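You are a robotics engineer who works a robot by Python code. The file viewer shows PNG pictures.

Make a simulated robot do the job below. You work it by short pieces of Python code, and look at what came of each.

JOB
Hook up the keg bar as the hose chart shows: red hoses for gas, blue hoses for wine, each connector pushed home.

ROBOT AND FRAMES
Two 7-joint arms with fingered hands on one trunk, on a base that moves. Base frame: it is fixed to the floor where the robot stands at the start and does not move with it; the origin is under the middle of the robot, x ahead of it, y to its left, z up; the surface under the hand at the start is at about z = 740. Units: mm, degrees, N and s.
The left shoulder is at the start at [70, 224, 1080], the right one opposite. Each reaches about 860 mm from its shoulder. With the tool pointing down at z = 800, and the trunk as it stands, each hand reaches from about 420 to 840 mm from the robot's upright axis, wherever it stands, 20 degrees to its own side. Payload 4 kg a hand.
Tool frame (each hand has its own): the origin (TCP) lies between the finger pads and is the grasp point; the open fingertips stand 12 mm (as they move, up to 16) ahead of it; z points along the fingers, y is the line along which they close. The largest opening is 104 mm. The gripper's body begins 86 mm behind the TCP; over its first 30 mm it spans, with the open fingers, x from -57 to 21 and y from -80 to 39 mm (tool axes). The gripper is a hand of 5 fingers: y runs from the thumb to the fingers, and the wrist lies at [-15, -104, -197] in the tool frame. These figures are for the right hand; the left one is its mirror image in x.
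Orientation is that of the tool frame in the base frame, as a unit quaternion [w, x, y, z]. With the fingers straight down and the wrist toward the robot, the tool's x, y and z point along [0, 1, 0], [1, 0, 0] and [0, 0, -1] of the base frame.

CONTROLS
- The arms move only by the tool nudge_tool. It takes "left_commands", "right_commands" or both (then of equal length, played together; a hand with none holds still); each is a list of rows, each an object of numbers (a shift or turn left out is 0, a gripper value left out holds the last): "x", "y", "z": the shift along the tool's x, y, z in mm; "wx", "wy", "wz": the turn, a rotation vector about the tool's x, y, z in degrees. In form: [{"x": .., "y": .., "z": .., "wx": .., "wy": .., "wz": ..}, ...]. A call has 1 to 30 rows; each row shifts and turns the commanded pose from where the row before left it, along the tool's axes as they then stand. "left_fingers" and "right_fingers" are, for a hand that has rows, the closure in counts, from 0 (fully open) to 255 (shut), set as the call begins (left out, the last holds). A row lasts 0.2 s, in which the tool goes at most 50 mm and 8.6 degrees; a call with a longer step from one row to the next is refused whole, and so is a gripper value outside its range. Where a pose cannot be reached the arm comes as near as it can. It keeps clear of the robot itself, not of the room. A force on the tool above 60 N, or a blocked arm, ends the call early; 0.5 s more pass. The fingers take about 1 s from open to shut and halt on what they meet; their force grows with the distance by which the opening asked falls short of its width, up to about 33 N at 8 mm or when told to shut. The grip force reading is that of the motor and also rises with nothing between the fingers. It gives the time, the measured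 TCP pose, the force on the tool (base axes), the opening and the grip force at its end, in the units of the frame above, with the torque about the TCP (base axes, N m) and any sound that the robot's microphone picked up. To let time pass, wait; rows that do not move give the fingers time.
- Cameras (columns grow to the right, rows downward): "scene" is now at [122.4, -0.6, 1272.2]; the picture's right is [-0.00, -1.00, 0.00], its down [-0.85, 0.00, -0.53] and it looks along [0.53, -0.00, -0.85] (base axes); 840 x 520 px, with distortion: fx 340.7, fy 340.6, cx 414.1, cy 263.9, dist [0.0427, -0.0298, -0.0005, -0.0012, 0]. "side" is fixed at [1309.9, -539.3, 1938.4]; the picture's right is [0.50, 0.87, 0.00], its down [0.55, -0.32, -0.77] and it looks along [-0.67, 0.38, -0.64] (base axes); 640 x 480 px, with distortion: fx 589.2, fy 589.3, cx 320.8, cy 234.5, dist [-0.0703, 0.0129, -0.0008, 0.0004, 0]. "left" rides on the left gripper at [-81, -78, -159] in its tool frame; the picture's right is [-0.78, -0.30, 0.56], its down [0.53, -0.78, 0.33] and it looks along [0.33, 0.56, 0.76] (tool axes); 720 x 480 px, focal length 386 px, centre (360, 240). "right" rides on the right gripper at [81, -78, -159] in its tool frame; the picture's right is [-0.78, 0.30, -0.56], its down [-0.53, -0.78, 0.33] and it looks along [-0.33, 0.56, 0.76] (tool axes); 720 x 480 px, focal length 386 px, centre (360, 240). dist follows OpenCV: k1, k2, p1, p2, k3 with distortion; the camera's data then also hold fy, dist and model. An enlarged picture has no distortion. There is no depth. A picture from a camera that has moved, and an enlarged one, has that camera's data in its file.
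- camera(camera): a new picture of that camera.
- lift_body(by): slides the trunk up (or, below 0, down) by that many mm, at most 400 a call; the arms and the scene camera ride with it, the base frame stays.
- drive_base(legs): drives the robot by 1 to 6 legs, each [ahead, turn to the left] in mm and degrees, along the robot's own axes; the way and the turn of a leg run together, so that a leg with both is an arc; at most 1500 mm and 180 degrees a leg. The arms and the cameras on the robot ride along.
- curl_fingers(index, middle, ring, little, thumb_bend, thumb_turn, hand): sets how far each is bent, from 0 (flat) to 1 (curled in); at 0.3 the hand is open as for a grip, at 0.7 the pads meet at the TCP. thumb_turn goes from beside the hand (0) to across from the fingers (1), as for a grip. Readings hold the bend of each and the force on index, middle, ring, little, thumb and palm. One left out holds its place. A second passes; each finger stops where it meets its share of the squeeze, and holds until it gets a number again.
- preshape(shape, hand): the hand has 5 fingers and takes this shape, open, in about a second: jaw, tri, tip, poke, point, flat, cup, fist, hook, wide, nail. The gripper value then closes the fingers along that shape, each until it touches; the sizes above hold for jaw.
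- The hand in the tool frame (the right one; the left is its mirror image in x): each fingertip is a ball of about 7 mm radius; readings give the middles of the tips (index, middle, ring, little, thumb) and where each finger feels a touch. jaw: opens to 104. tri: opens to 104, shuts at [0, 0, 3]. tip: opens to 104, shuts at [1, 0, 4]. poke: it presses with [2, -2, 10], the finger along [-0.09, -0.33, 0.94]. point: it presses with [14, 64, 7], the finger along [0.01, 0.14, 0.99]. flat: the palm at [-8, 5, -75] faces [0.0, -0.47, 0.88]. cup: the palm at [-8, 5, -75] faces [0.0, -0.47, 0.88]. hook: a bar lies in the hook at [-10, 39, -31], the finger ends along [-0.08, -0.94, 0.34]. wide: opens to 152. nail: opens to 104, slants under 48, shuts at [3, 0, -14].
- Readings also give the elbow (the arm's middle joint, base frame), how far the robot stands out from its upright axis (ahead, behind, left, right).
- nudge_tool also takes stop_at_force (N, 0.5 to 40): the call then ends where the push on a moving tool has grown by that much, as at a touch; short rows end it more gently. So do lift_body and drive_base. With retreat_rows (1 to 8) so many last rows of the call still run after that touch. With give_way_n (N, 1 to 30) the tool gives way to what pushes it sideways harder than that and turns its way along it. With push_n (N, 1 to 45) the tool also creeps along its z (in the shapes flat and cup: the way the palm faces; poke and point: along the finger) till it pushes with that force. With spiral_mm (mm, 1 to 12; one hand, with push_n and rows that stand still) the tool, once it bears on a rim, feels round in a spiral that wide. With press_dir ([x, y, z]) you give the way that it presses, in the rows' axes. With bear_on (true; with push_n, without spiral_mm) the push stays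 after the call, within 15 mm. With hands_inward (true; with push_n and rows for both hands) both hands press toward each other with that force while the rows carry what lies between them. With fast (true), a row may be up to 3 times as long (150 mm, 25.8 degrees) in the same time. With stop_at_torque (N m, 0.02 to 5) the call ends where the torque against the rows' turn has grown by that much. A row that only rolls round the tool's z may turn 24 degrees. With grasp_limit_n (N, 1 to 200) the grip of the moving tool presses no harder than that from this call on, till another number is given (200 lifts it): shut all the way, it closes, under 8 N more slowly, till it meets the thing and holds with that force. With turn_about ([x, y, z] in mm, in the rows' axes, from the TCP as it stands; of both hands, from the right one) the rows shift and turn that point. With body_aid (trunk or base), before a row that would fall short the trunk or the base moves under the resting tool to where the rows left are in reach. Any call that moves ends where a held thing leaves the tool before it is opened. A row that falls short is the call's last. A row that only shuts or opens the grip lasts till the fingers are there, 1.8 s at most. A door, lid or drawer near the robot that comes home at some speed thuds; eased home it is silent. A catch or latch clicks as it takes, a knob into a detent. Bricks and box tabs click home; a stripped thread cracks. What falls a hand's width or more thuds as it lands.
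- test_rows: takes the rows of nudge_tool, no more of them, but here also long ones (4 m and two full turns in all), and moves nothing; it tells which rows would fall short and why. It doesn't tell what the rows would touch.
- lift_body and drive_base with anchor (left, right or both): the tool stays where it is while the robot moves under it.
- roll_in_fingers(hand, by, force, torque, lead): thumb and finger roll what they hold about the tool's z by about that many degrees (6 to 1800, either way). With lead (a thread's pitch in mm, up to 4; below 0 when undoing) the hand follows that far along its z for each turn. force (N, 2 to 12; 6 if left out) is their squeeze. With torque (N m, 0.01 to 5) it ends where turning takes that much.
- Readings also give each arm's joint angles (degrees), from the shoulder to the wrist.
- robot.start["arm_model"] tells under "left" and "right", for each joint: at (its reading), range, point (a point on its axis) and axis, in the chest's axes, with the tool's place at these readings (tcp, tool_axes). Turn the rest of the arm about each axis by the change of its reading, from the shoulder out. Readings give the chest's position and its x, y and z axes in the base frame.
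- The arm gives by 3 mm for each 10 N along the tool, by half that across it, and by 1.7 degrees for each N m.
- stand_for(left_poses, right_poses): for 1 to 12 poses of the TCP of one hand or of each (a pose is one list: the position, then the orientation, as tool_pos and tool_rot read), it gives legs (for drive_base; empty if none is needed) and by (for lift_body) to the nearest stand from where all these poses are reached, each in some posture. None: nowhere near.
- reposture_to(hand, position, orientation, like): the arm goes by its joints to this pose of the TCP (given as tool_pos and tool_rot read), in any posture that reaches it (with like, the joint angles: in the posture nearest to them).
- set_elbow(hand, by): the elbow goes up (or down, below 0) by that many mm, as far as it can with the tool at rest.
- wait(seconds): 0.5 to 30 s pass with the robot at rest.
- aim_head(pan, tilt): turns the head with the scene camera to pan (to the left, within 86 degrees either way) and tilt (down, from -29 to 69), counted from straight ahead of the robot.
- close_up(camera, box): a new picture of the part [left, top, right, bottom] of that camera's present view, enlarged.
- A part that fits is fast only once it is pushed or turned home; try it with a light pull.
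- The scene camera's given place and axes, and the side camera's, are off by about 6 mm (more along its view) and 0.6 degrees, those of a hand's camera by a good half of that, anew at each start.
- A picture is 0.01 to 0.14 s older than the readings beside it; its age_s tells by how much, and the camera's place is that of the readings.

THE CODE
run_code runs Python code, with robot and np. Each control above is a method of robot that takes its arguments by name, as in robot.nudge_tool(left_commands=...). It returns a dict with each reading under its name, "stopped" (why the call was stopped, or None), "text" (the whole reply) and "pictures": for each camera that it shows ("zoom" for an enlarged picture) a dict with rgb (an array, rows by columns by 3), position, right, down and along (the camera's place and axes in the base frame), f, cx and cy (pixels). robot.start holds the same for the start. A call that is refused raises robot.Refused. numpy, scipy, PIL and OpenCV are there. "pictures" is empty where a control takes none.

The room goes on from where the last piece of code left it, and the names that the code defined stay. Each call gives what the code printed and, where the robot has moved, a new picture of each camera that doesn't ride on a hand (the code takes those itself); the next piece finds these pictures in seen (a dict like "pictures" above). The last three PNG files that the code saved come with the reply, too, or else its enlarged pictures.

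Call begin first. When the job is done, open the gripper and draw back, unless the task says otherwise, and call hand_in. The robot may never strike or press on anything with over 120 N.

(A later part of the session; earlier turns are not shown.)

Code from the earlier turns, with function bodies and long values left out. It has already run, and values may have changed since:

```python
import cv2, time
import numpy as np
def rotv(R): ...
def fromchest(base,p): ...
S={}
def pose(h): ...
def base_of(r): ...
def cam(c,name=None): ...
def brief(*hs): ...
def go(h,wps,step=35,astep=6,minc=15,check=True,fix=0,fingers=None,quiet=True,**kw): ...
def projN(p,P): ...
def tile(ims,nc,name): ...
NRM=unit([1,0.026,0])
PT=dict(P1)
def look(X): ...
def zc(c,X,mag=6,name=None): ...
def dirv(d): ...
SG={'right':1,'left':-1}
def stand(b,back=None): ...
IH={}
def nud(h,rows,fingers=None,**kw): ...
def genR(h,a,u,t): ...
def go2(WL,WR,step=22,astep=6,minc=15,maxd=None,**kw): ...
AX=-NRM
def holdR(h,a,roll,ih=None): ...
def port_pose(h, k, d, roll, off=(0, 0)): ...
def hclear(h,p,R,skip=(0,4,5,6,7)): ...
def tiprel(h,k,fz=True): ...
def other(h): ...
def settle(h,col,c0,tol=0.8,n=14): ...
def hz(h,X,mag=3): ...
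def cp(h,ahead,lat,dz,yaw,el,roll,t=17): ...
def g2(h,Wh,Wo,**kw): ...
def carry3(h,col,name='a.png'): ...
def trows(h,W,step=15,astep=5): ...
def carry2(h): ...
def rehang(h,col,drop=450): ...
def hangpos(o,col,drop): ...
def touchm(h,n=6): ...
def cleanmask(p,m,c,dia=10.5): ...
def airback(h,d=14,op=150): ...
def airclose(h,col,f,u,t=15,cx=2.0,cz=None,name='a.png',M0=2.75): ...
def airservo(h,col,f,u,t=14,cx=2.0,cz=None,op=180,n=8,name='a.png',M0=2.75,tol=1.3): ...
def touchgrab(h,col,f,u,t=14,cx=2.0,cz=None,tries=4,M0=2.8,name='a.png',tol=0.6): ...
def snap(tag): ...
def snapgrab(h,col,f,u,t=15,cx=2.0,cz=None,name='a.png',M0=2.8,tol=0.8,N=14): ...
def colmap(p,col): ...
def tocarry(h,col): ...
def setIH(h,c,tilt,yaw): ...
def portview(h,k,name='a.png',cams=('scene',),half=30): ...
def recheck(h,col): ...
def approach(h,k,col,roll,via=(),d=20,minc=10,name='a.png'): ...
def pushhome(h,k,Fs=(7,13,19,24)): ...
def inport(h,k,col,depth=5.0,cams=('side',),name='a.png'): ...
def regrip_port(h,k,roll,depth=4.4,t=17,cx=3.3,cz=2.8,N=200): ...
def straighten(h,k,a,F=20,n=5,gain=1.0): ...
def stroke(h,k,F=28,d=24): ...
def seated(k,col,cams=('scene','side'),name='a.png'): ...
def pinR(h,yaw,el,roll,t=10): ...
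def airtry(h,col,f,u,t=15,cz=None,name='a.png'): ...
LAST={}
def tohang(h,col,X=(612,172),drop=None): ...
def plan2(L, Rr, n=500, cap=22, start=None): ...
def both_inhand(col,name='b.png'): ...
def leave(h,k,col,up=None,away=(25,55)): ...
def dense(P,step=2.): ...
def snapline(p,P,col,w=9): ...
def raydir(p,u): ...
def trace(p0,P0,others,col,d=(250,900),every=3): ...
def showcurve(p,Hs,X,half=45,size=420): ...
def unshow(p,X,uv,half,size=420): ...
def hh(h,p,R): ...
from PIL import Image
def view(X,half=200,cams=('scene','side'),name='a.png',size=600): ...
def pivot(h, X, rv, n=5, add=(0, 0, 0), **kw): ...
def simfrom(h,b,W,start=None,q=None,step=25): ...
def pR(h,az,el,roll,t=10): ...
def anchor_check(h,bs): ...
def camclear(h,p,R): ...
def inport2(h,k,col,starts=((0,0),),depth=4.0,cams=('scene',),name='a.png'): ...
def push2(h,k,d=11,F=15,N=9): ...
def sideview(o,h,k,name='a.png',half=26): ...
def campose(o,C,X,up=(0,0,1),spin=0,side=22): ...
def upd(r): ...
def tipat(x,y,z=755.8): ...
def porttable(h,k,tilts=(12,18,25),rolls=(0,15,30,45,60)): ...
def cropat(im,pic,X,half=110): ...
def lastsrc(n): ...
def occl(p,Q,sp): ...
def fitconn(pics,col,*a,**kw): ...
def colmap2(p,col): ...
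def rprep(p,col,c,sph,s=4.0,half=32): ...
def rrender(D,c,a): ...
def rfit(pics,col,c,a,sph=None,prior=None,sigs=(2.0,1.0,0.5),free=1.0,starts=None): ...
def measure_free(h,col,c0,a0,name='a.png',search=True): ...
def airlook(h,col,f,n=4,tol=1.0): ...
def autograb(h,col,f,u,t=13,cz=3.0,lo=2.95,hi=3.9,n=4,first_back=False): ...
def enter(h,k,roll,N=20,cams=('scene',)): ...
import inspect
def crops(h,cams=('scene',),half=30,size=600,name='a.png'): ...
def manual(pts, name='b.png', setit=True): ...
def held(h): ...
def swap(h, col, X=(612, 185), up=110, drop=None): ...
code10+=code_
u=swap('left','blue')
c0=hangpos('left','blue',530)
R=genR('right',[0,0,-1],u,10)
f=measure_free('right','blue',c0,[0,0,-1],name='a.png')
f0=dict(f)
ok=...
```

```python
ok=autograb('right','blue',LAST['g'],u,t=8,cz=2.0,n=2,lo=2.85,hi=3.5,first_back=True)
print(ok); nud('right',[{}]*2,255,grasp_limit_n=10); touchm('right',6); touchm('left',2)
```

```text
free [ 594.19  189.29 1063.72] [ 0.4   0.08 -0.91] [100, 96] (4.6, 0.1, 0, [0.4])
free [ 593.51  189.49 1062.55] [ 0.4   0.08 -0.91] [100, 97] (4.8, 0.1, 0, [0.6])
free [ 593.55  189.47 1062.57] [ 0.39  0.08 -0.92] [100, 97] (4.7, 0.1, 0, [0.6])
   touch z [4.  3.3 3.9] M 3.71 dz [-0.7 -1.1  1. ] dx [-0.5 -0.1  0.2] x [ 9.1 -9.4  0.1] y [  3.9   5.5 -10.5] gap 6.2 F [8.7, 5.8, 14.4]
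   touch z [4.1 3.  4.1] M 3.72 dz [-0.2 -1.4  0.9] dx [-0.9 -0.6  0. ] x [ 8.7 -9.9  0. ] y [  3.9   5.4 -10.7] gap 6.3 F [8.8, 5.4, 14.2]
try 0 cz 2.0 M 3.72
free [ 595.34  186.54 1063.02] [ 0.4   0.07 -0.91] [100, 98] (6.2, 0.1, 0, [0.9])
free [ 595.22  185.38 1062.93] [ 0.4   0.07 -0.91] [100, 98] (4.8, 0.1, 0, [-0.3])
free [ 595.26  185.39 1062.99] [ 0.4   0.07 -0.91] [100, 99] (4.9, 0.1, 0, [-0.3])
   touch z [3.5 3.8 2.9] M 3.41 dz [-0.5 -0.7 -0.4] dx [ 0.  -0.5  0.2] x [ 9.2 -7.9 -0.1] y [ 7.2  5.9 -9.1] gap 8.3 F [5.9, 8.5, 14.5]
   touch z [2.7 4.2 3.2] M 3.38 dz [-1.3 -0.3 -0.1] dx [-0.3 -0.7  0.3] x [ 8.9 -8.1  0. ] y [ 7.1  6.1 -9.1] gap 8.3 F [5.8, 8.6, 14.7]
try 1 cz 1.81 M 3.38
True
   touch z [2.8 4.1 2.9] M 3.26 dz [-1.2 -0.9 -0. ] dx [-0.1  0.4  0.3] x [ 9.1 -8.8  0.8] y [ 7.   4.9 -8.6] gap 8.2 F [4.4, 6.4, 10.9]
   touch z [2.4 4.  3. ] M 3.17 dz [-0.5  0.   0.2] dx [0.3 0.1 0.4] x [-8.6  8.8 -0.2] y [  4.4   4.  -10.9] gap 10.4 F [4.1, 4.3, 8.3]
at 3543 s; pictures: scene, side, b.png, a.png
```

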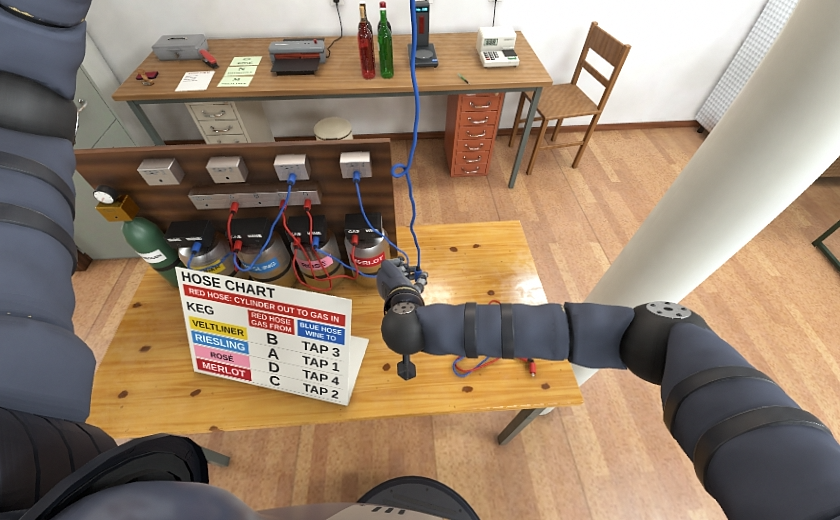

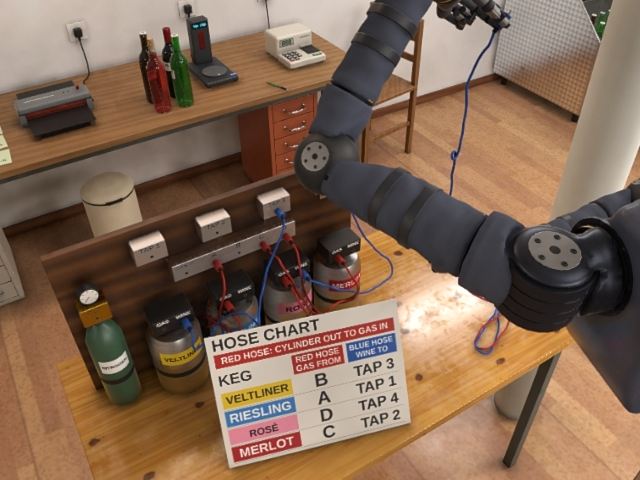

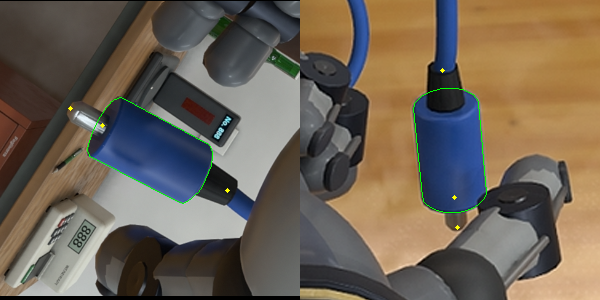

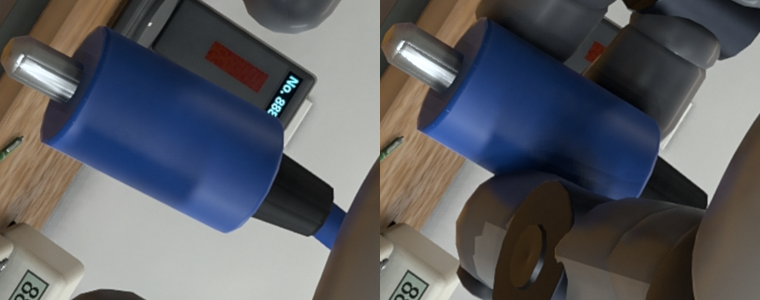

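```python
code_='''
def tocarry2(h,col,up=70):
    o=other(h); b=base_of(S); hd=b[2]; ph,Rh=pose(h); top=pose(o)[0][2]; Rh2=genR(h,[0,0,-1],dirv(hd-SG[h]*15),10)
    stages=[([(fromchest(b,[530,-SG[h]*20,0])*[1,1,0]+[0,0,ph[2]+40],Rh),(fromchest(b,[500,-SG[h]*50,-270+up*0.6]),Rh2)],[cp(o,600,80,top-b[3]-80,60,30,25),cp(o,635,135,-200+up*1.4,35,10,35)]),
            ([cp(h,560,110,-230+up,70,0,0),cp(h,540,110,-120+up,35,0,40)],[cp(o,630,125,-265+up*1.3,35,0,35),cp(o,560,120,-200+up,30,0,40)]),
            ([cp(h,540,105,-100,30,0,40)],[cp(o,540,105,-100,30,0,40)])]
    for i,(Wh,Wo) in enumerate(stages):
        r=g2(h,Wh,Wo,minc=25,step=20,astep=6); print(i,S[h+'_finger forces'],S[o+'_finger forces'],S[h+'_force'],S[o+'_force'])
        if r['stopped'] or not held(h) or not held(o) or np.linalg.norm(S[h+'_force'])>2.8: print('PROBLEM at',i); return False
    look(fromchest(b,[540,0,-130])); return True
'''
code10+=code_; exec(code_)
ok=tocarry2('right','blue'); print(ok)
if ok:
    setIH('left',[-2,-2.5,3],3,0); setIH('right',[2,-1,3],3,0)
    both_inhand('blue',name='a.png')
    crops('left',name='b.png'); CL=LAST['crops']; crops('right',name='c.png'); CR=LAST['crops']
```

```text
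0 [4.4, 6.0, 0.0, 0.0, 10.5, 0.0] [4.1, 4.3, 0.1, 0.1, 8.2, 0.1] [0.0, -0.1, 0.4] [0.9, 0.3, -0.7]
1 [4.5, 5.8, 0.0, 0.1, 10.4, 0.1] [4.1, 4.8, 0.0, 0.0, 8.7, 0.0] [-0.2, -0.7, -0.6] [-0.7, -0.4, -0.9]
2 [4.6, 5.8, 0.0, 0.0, 10.3, 0.1] [4.1, 4.9, 0.0, 0.1, 8.7, 0.0] [0.2, -0.2, 0.4] [-0.3, 0.3, -0.5]
True
   touch z [3.1 4.1 2.9] M 3.37 dz [-1.9  0.1  0.8] dx [ 0.5  0.4 -0.1] x [-8.2  9.1 -0.2] y [  4.    3.9 -11. ] gap 10.1 F [4.8, 4.3, 9.0]
left c [-2.22 -3.92  2.73] tilt -1.0 yaw -1.4 tip [-24.16  -4.45   2.32] [37, 16] (0.12, 0.061, 0.09, [-1.3])
   touch z [2.9 4.  3. ] M 3.31 dz [-1.1 -1.   0.3] dx [-0.1  1.2 -0.8] x [ 9.1 -8.   0.5] y [ 7.   5.2 -8.8] gap 8.3 F [4.5, 5.8, 10.2]
right c [ 2.59 -0.41  3.61] tilt 3.3 yaw -0.4 tip [24.5  -0.55  4.88] [35, 15] (0.23, 0.096, 0.26, [-3.5])
at 3561 s; pictures: scene, side, a.png, b.png, c.png
```

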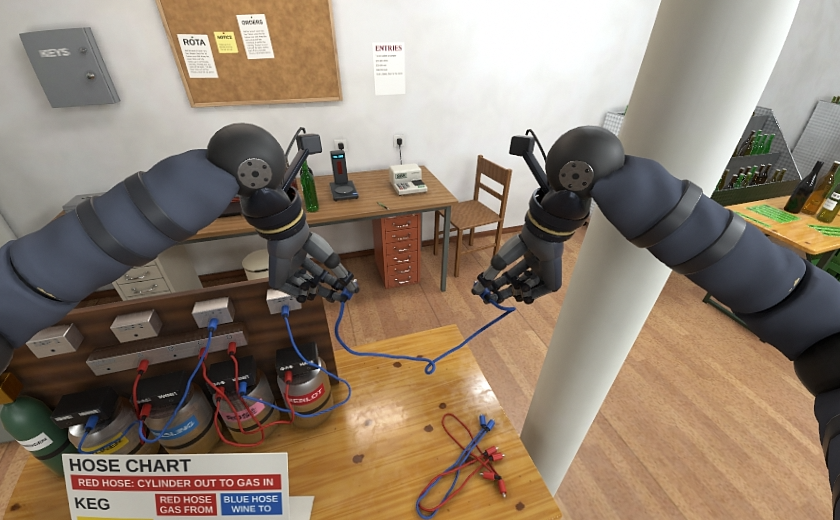

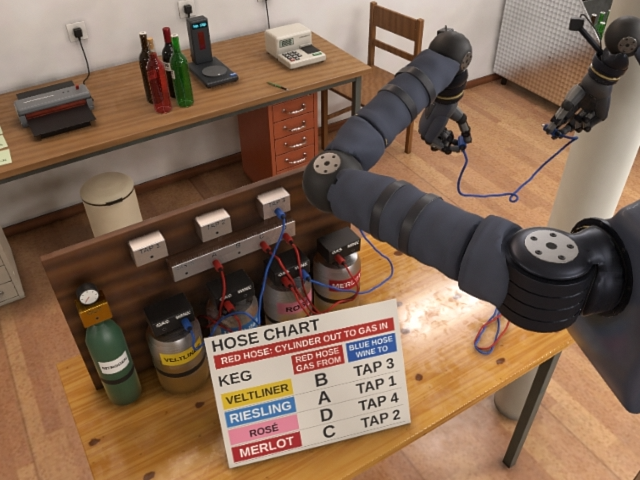

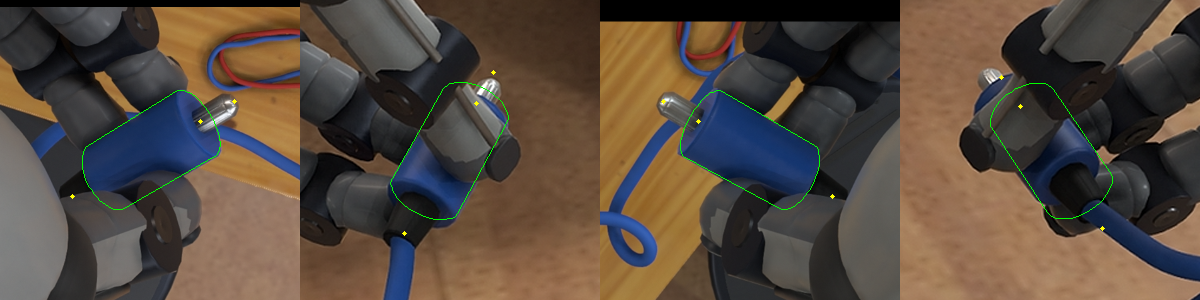

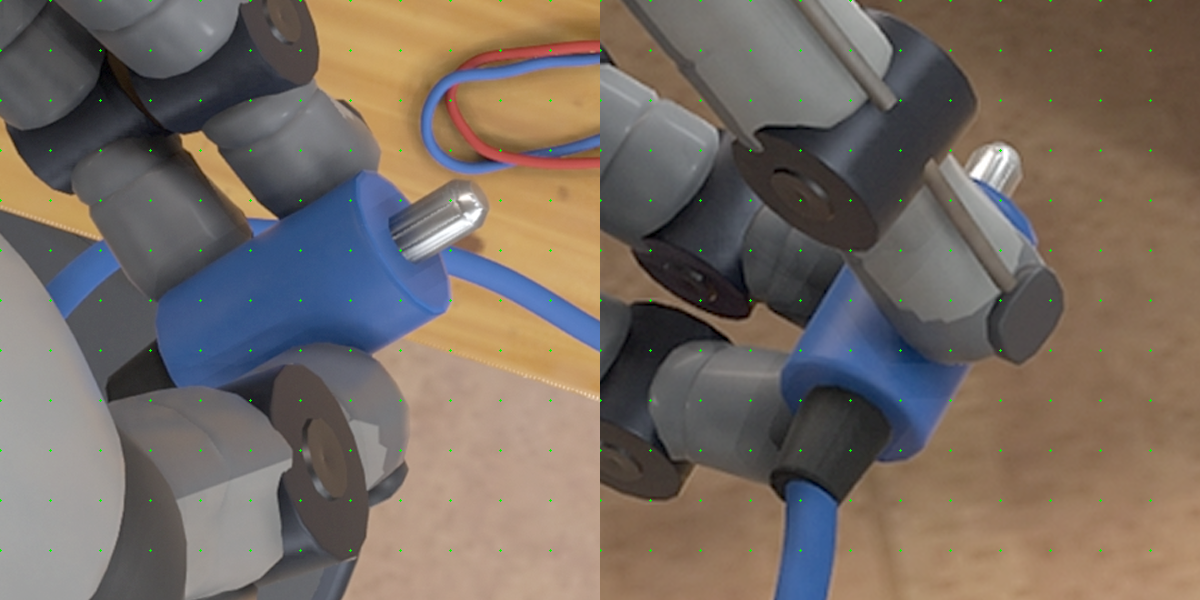

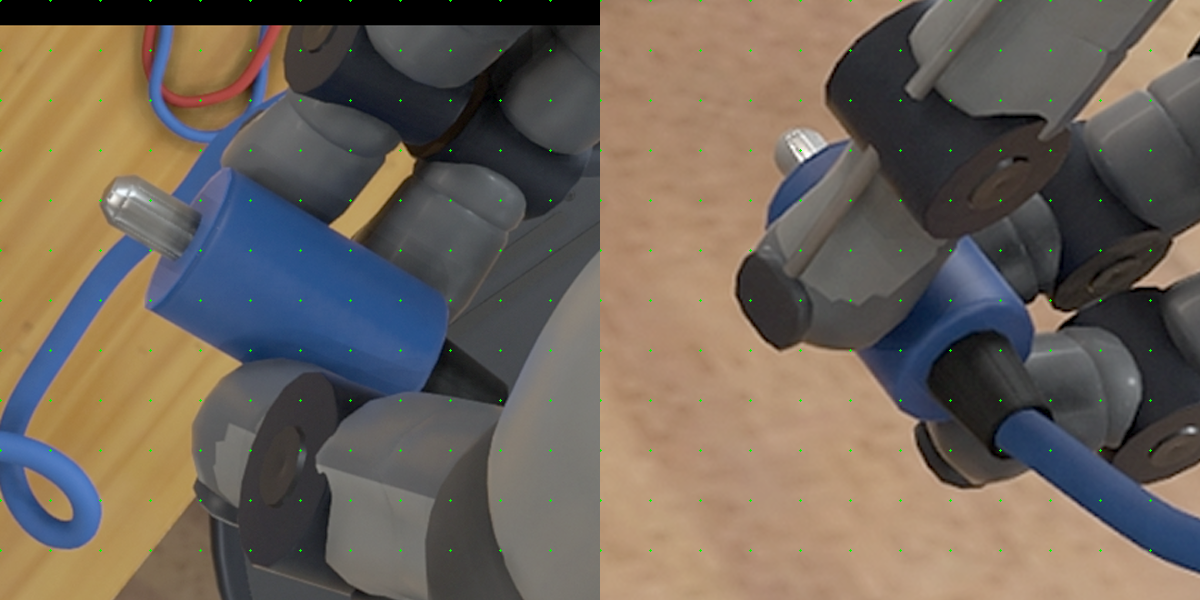

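```python
LAST['crops']=CL; manual([(0,21.95,476,202),(0,13.25,402,243),(0,-13.25,199,368),(1,21.95,1001,157),(1,-13.25,852,412)],name='a.png')
LAST['crops']=CR; manual([(0,21.95,115,196),(0,13.25,188,237),(0,-13.25,408,367),(1,21.95,796,144),(1,-13.25,965,362)],name='b.png')
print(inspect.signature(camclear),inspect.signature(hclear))
```

```text
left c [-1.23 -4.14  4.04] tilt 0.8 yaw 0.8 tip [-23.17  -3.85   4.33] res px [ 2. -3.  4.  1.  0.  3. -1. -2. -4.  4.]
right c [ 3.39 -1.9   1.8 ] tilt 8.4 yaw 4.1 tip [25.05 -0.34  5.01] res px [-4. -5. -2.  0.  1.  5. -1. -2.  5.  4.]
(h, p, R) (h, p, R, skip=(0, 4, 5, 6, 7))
at 3561 s; pictures: a.png, b.png
```

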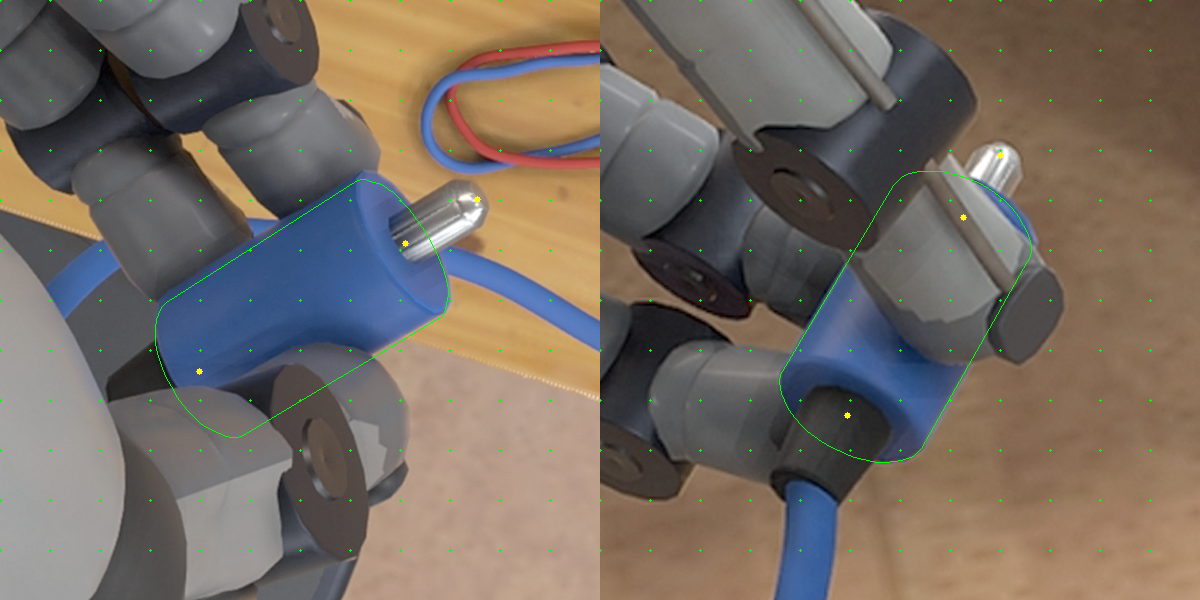

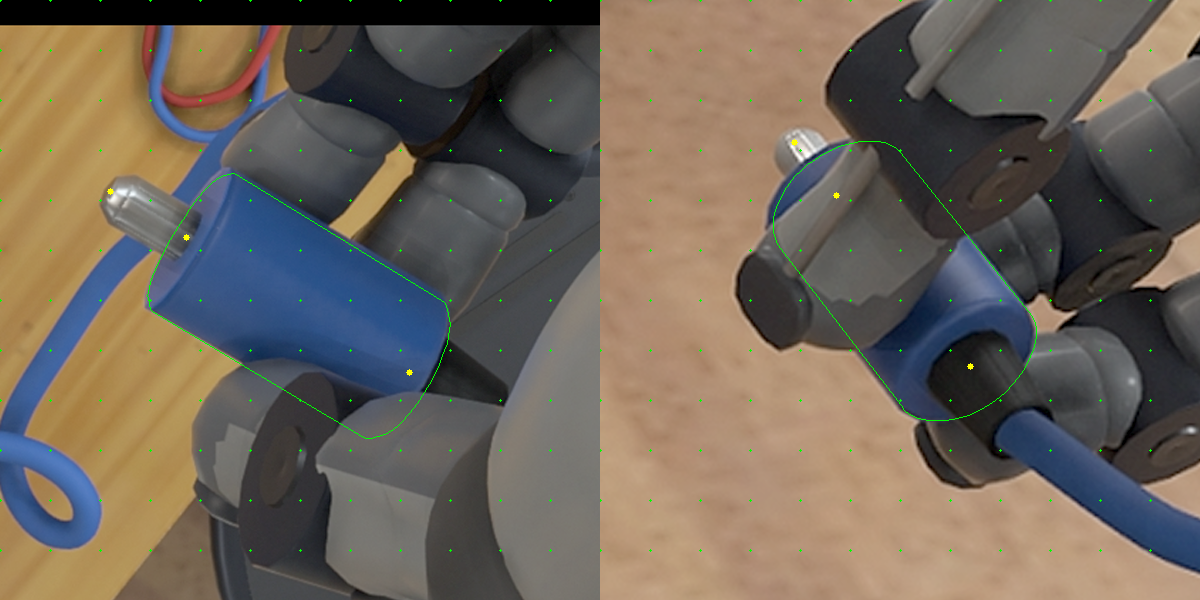

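```python
for ro in (34,37,40,42,44,46,48):
    print(ro,[np.round(camclear('right',*port_pose('right','RiW',d,ro)),0) for d in (-9,0)],hclear('right',*port_pose('right','RiW',-9,ro)))
bb=plan2(('T1',35),('RiW',40),start=(1032,-304,184,1430),n=300)
```

```text
Traceback (most recent call last):
  File "code418", line 2, in <module>
    print(ro,[np.round(camclear('right',*port_pose('right','RiW',d,ro)),0) for d in (-9,0)],hclear('right',*port_pose('right','RiW',-9,ro)))
              ~~~~~~~~^^^^^^^^^^^^^^^^^^^^^^^^^^^^^^^^^^^^^^^^^^^^^^^^^^^^
TypeError: loop of ufunc does not support argument 0 of type dict which has no callable rint method
at 3561 s; pictures: none, as the robot has not moved
```

```python
for ro in (34,37,40,42,44,46,48):
    print(ro,camclear('right',*port_pose('right','RiW',-9,ro)),hclear('right',*port_pose('right','RiW',-9,ro)))
bb=plan2(('T1',35),('RiW',40),start=(1032,-304,184,1430),n=300)
```

```text
34 {'bar': 0, 'plugs': 65} {'bar': (0, 24), 'chart': (79, 19), 'plugs': (27, 8)}
37 {'bar': 7, 'plugs': 59} {'bar': (4, 14), 'chart': (79, 19), 'plugs': (24, 15)}
40 {'bar': 15, 'plugs': 48} {'bar': (2, 14), 'chart': (80, 19), 'plugs': (20, 15)}
42 {'bar': 14, 'plugs': 42} {'bar': (1, 14), 'chart': (80, 19), 'plugs': (18, 15)}
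44 {'bar': 8, 'plugs': 35} {'bar': (1, 14), 'chart': (80, 19), 'plugs': (15, 15)}
46 {'bar': 4, 'plugs': 28} {'bar': (1, 14), 'chart': (80, 19), 'plugs': (13, 14)}
48 {'bar': 0, 'plugs': 21} {'bar': (0, 24), 'chart': (81, 19), 'plugs': (10, 14)}
stand [1027. -304.  178. 1422.] [(23, [73, 17, -70, 53, 66, -92, 126]), (35, [88, 24, -102, 68, 91, -78, 137]), (29, [64, 18, -92, 61, 68, -61, 137]), (33, [51, 22, -71, 73, 50, -73, 138])]
at 3561 s; pictures: none, as the robot has not moved
```

```python
stand(bb); touchm('left',1); touchm('right',1)
RL=holdR('left',AX,35)
r=go2([(np.array([430,-480,1310]),RL),(np.array([410,-490,1290]),RL)],[port_pose('right','RiW',25,41,off=(-5,340)),port_pose('right','RiW',20,41,off=(-5,190))],step=18,astep=5,minc=8,maxd=400)
look([420,-280,1080]); touchm('left',1); touchm('right',1); view([430,-310,1060],half=200)
```

```text
drive clear [(178, False), (131, True)] end 202
base [1017.6, -298.5, 176.9]
   touch z [2.6 4.  2.7] M 3.10 dz [-1.5  0.  -0.7] dx [0.3 0.4 0.4] x [-8.8  9.1  0.3] y [  4.1   5.1 -11.4] gap 10.1 F [4.0, 4.0, 7.9]
   touch z [2.2 3.7 2.5] M 2.80 dz [-1.8 -0.3 -1. ] dx [ 0.4  0.6 -0.7] x [ 9.6 -7.7  0.7] y [ 6.6  5.3 -8.9] gap 8.2 F [4.4, 5.5, 9.6]
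   touch z [3.3 4.7 3.8] M 3.93 dz [-0.8  0.7  0.4] dx [0.1 0.3 0. ] x [-9.   9.  -0.1] y [  4.    3.7 -11.2] gap 10.1 F [4.0, 4.0, 8.0]
   touch z [3.3 2.5 1.5] M 2.43 dz [-0.7 -2.2 -1.2] dx [-0.5  0.   1.4] x [ 8.7 -9.1  0.9] y [ 7.4  6.1 -8.8] gap 8.8 F [4.5, 5.9, 10.0]
at 3579 s; pictures: scene, side, a.png
```

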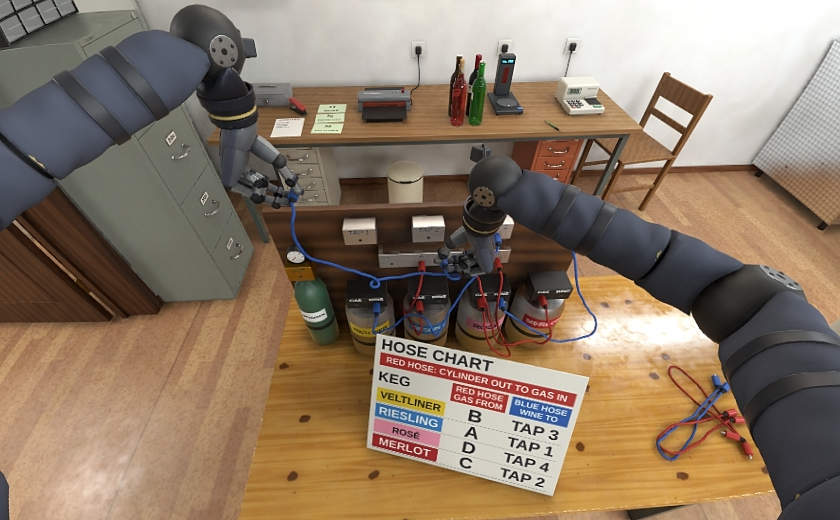

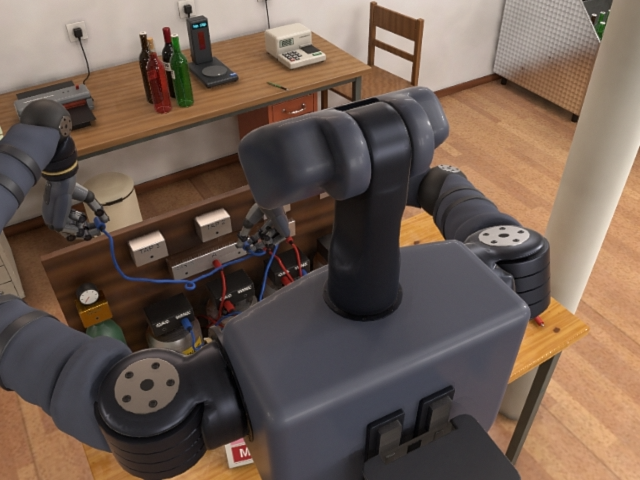

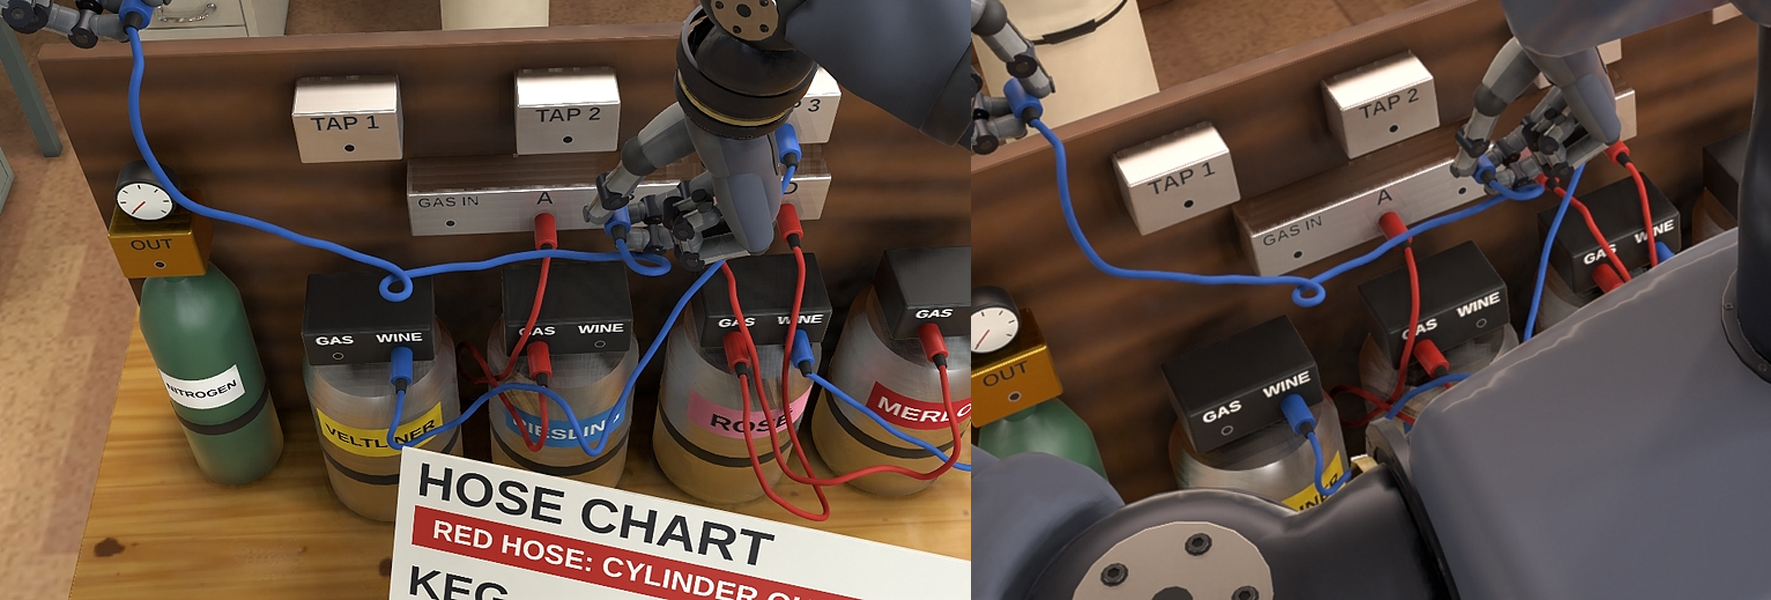

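```python
h,k,ro='right','RiW',41
r=go2([(np.array([410,-455,1225]),RL),(np.array([410,-440,1190]),RL)],[port_pose(h,k,22,ro,off=(-8,90)),port_pose(h,k,16,ro,off=(-6,35))],step=12,astep=5,minc=4,maxd=380,stop_at_force=4)
if not r['stopped']:
    r=go(h,[port_pose(h,k,14,ro)],step=8,minc=2,stop_at_force=4); look(PT[k]); touchm(h,2); touchm('left',1); old=IH[h]; recheck(h,'blue'); print(tiprel(h,k)); ims=portview(h,k,cams=('scene','side'))
```

```text
touch z [3.4 3.1 2.3] M 2.93 dz [-0.2 -1.6 -0.4] dx [-0.5  0.3  0.6] x [ 9.  -8.8  0. ] y [ 7.2  5.8 -9. ] gap 8.7 F [4.5, 6.1, 9.8]
   touch z [2.3 4.3 3.3] M 3.30 dz [-1.8  0.3 -0.1] dx [ 0.1 -0.1 -0.5] x [-9.   8.6 -0.6] y [  4.3   3.5 -11.5] gap 10.1 F [4.1, 4.0, 7.9]
right c [ 3.73 -0.92  1.69] tilt 9.4 yaw 2.2 tip [25.37 -0.06  5.25] [26] (0.09, 0.048, 0.44, [])
  kept the old in-hand pose 0.5
(array([12.33,  1.65,  0.16]), array([ 0.25, -0.2 ]))
at 3589 s; pictures: scene, side, a.png
```

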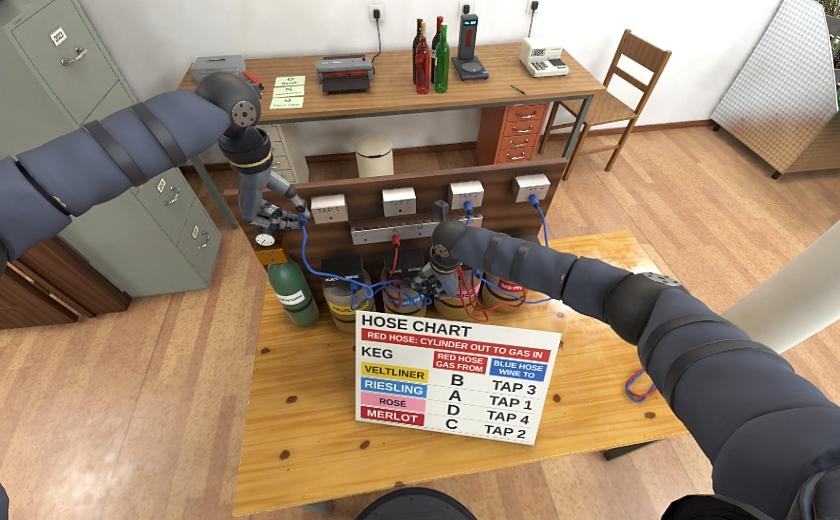

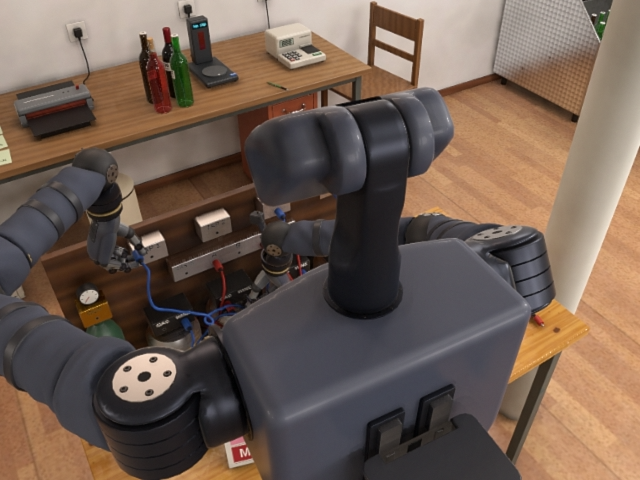

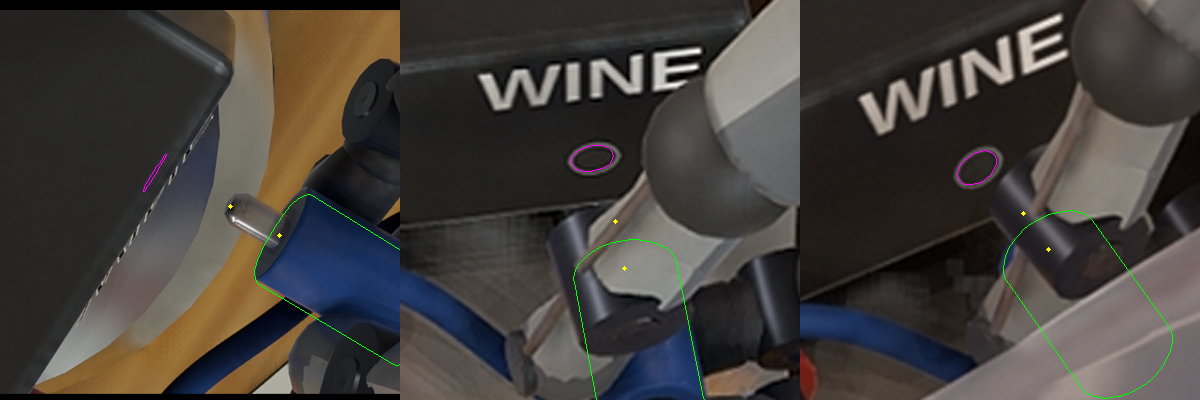

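```python
ok=enter(h,k,ro,N=16); print(ok)
```

```text
aligned [ 4.52 -0.59  0.24]
feel [ 0.56  0.61 -2.33] [ 0.34 -0.33] [2.2, -0.1, -1.9] True
7 [] [4.9, 1.5, -1.7] [ 0.57  0.45 -2.03]
   no touch
False
at 3594 s; pictures: scene, side, a.png
```

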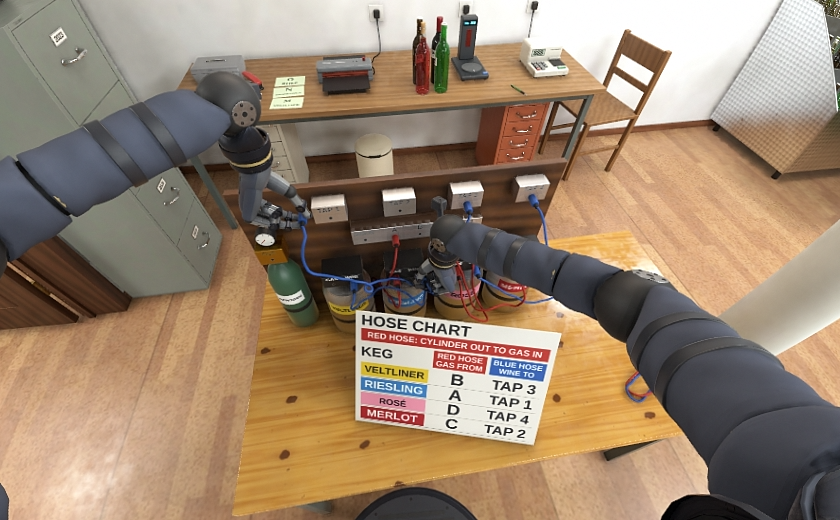

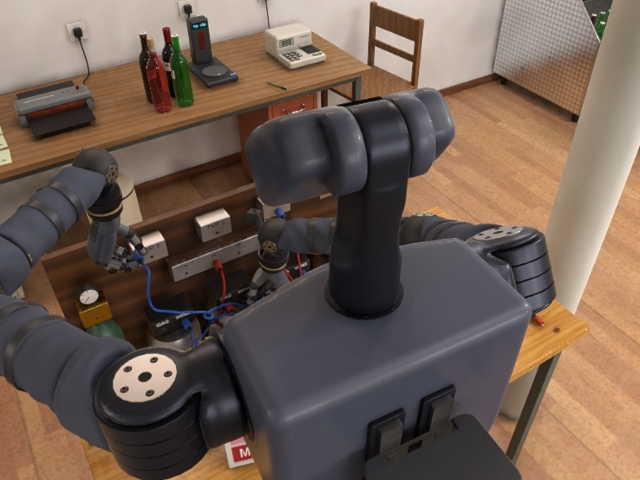

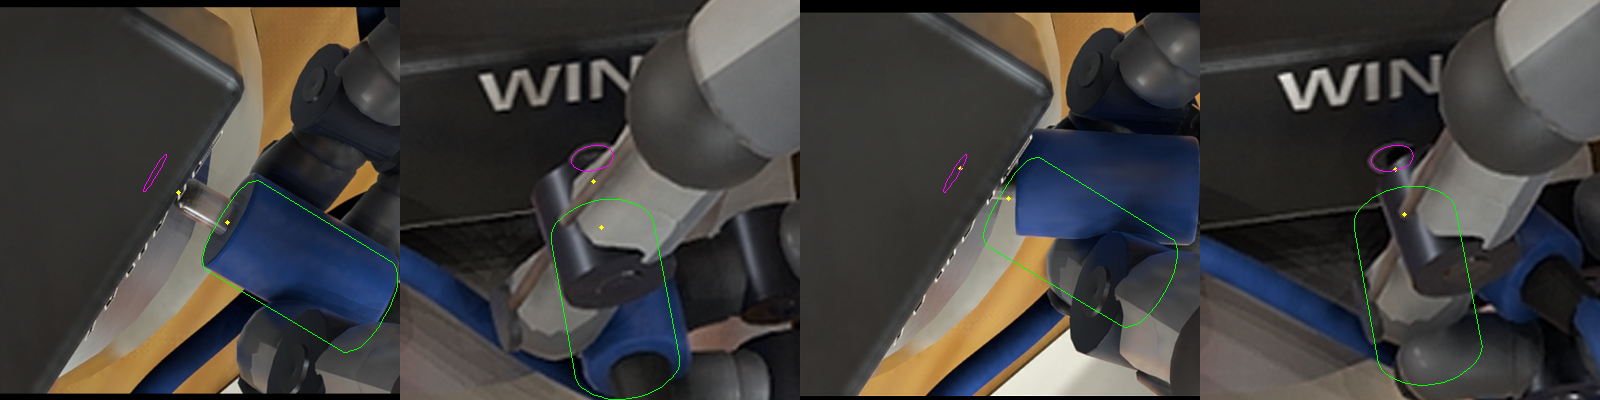

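```python
nud(h,[{}]); brief('right','left'); print(S['right_finger forces'],S['right_touch'],S['right_fingertips'])
X=PT[k]+NRM*15
ims=[]
for q in (hz('right',X,2.5),zc('scene',X,mag=6),zc('side',X,mag=6)):
    im=np.asarray(q['rgb']).astype(np.uint8); kk=q['f']/((X-q['position'])@q['along']); u_=projN(q,X); s=600/(2*45*kk)
    M=np.float32([[s,0,300-s*u_[0]],[0,s,300-s*u_[1]]]); im=cv2.warpAffine(im,M,(600,600),flags=cv2.INTER_CUBIC); ims.append((255*(im/255.)**0.6).astype(np.uint8))
tile(ims,3,'a.png'); a=cam('right'); Image.fromarray(a['rgb']).save('b.png')
```

```text
t 3594.1 stopped None base [1017.3 -302.   176.8 1424.8]
  right [418.8, -222.4, 955.5] [-0.074, -0.016, 0.933, -0.352] F [4.9, 2.3, -1.8] gap 4.6 grip 16.4 q [56.0, 17.0, -78.0, 63.0, 57.0, -68.0, 135.0]
  left [410.2, -440.3, 1189.8] [-0.302, 0.953, 0.011, -0.014] F [0.8, 0.2, 0.7] gap 10.1 grip 10.0 q [85.0, 37.0, -84.0, 82.0, 83.0, -93.0, 140.0]
[7.8, 0.3, 0.0, 0.0, 0.0, 0.1] [[9.3, 7.5, -3.3], [-4.3, 12.0, -11.0], None, None, None] [[8.6, 9.2, 3.6], [-9.3, 1.2, 1.9], [-25.2, -4.0, -65.3], [-36.8, -5.8, -70.9], [0.9, -3.8, 0.1]]
at 3594 s; pictures: scene, side, a.png, b.png
```

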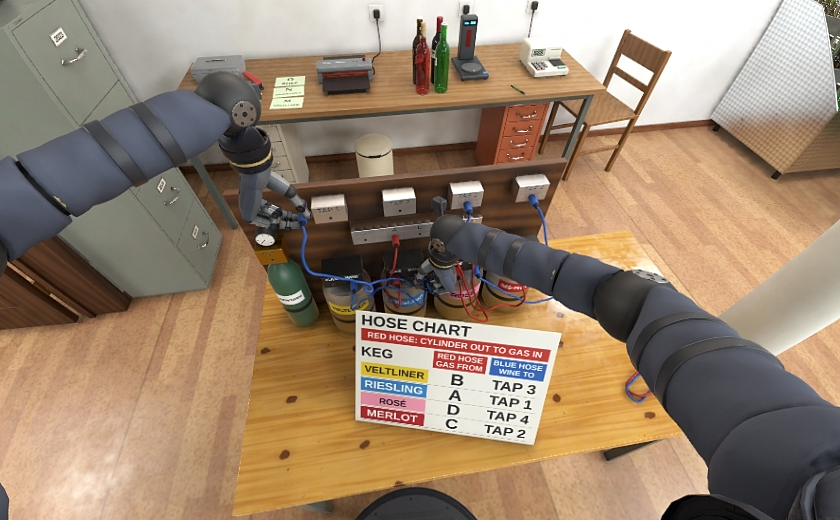

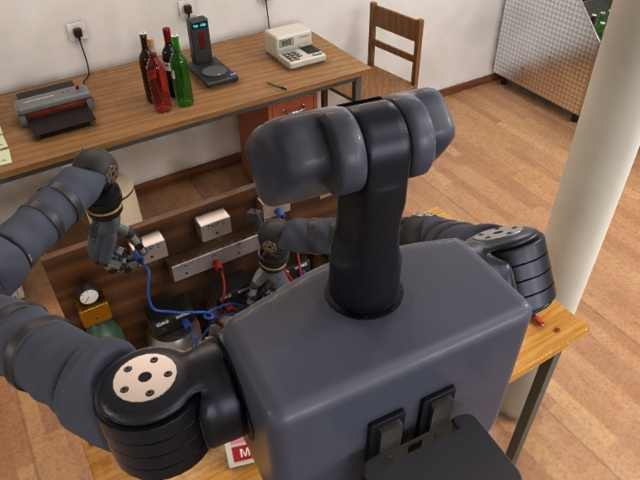

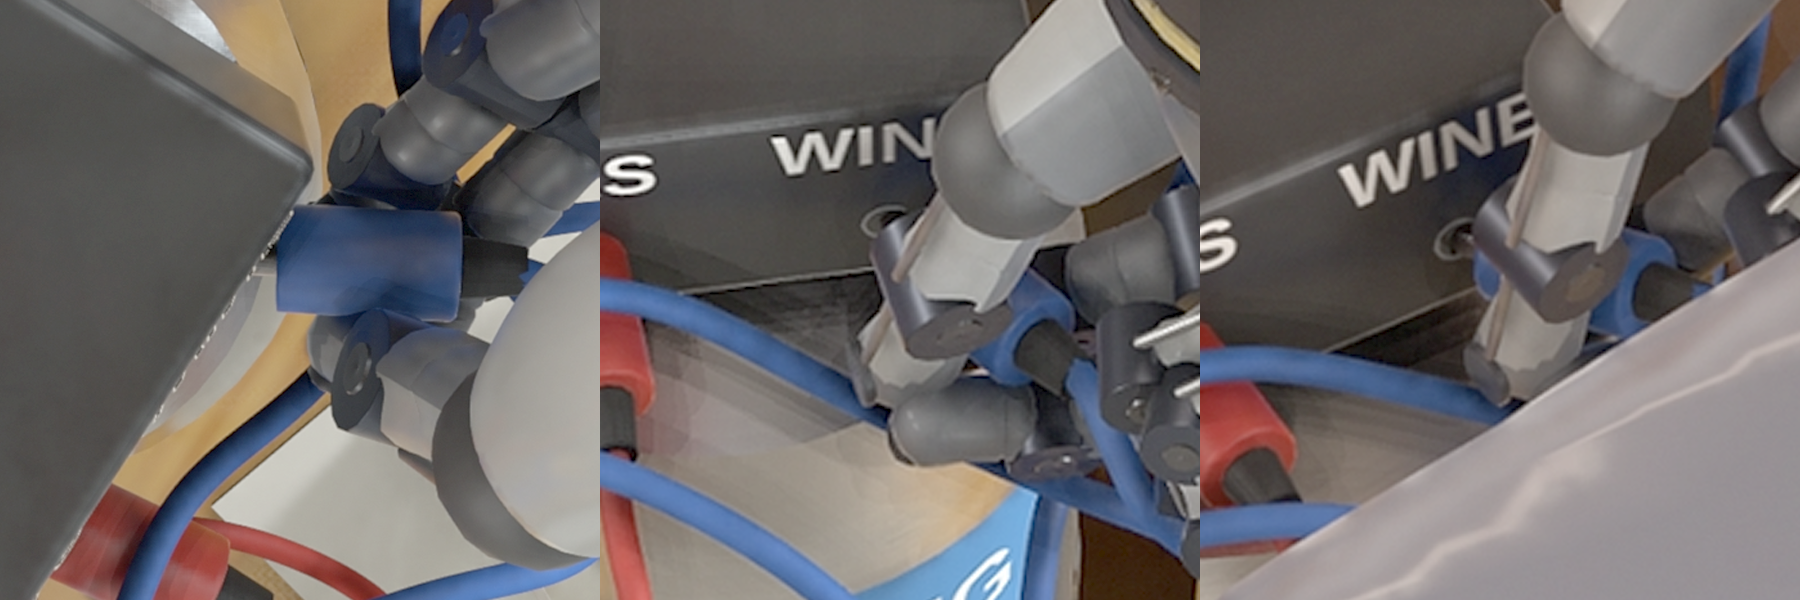

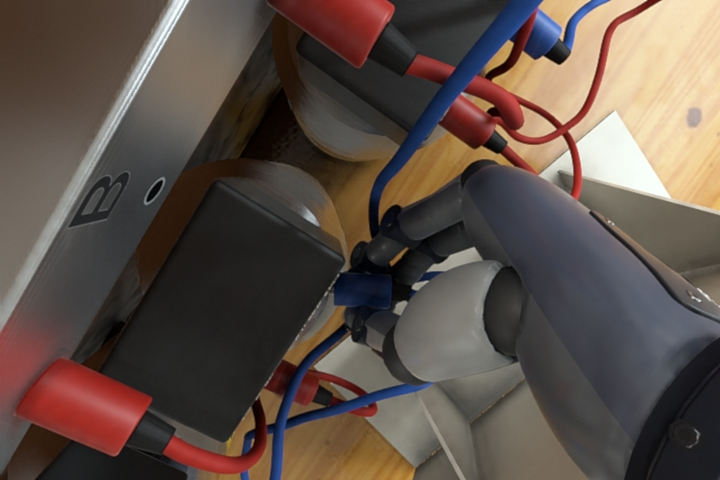

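```python
setIH('right',[4,2,-8],35,-15); crops('right',cams=('scene','side'),half=36); print(IH['right'])
C=LAST['crops']
for i in range(3): print(((projN(C['pics'][i],PT[k])-C['Ms'][i][1])*C['Ms'][i][0]+300+[600*i,0]).round())
```

```text
(array([ 4.,  2., -8.]), array([ 0.79, -0.26,  0.55]))
[ 91. 264.]
[787. 174.]
[1342.  233.]
at 3594 s; pictures: a.png
```

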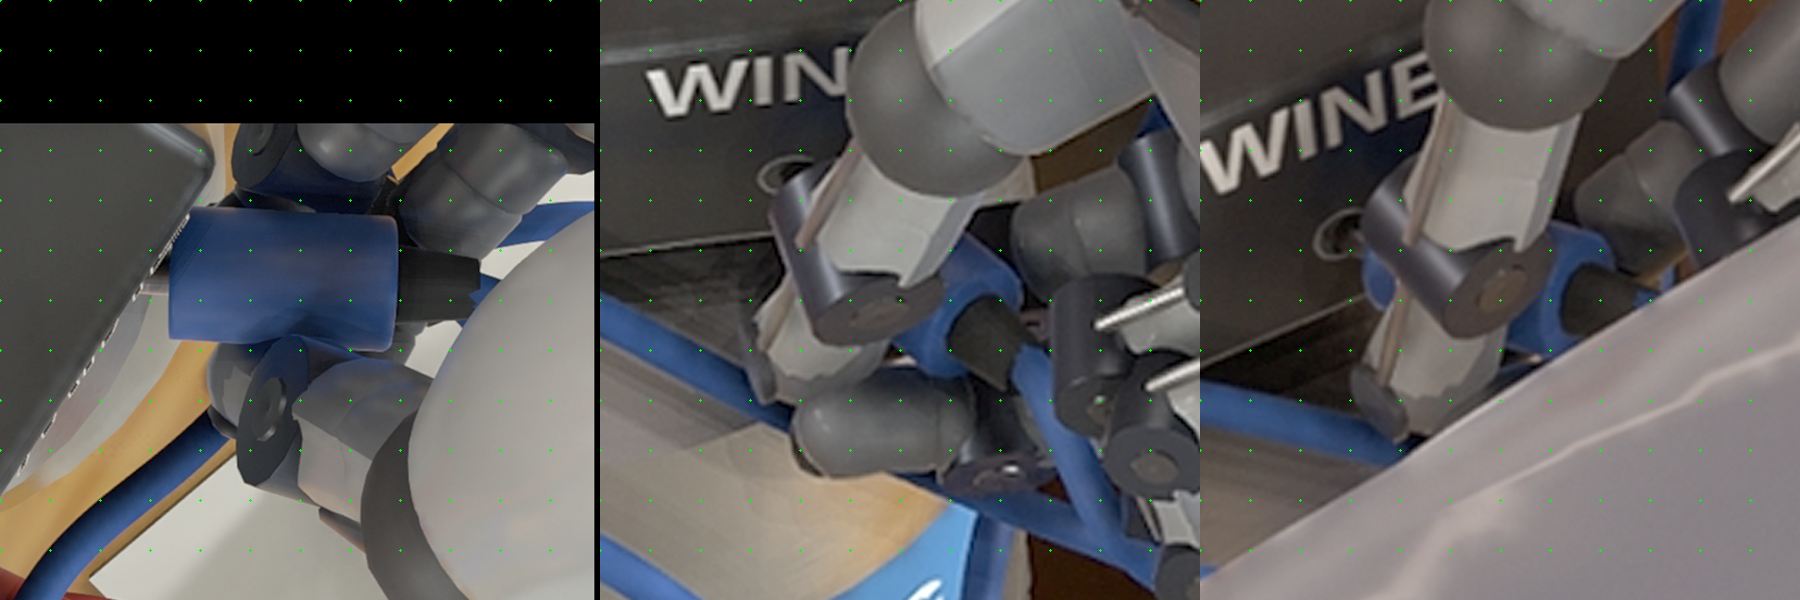

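```python
manual([(0,13.25,174,273),(0,-13.25,390,283),(1,-13.25,968,322),(2,-13.25,1576,291),(2,20.5,1350,238)],name='b.png')
print(tiprel(h,k))
for ro_ in (20,30,41,50):
    p_,R_=port_pose(h,k,-9,ro_); print(ro_,camclear(h,p_,R_),hclear(h,p_,R_),np.degrees(np.linalg.norm(rotv(pose(h)[1].T@R_))).round(1))
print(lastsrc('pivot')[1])
```

```text
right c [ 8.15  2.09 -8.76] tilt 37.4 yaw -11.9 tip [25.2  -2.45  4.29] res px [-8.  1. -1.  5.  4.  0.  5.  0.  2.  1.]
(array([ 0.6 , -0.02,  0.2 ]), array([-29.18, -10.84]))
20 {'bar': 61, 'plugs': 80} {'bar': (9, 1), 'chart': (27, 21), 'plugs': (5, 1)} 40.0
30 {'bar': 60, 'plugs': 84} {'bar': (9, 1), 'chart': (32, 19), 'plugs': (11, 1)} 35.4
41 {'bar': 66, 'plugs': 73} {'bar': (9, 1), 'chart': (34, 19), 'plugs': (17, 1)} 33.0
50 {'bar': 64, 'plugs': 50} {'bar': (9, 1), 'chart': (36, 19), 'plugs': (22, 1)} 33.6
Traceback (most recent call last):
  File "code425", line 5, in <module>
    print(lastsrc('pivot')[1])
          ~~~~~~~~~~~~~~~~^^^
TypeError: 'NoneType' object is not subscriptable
at 3594 s; pictures: b.png
```

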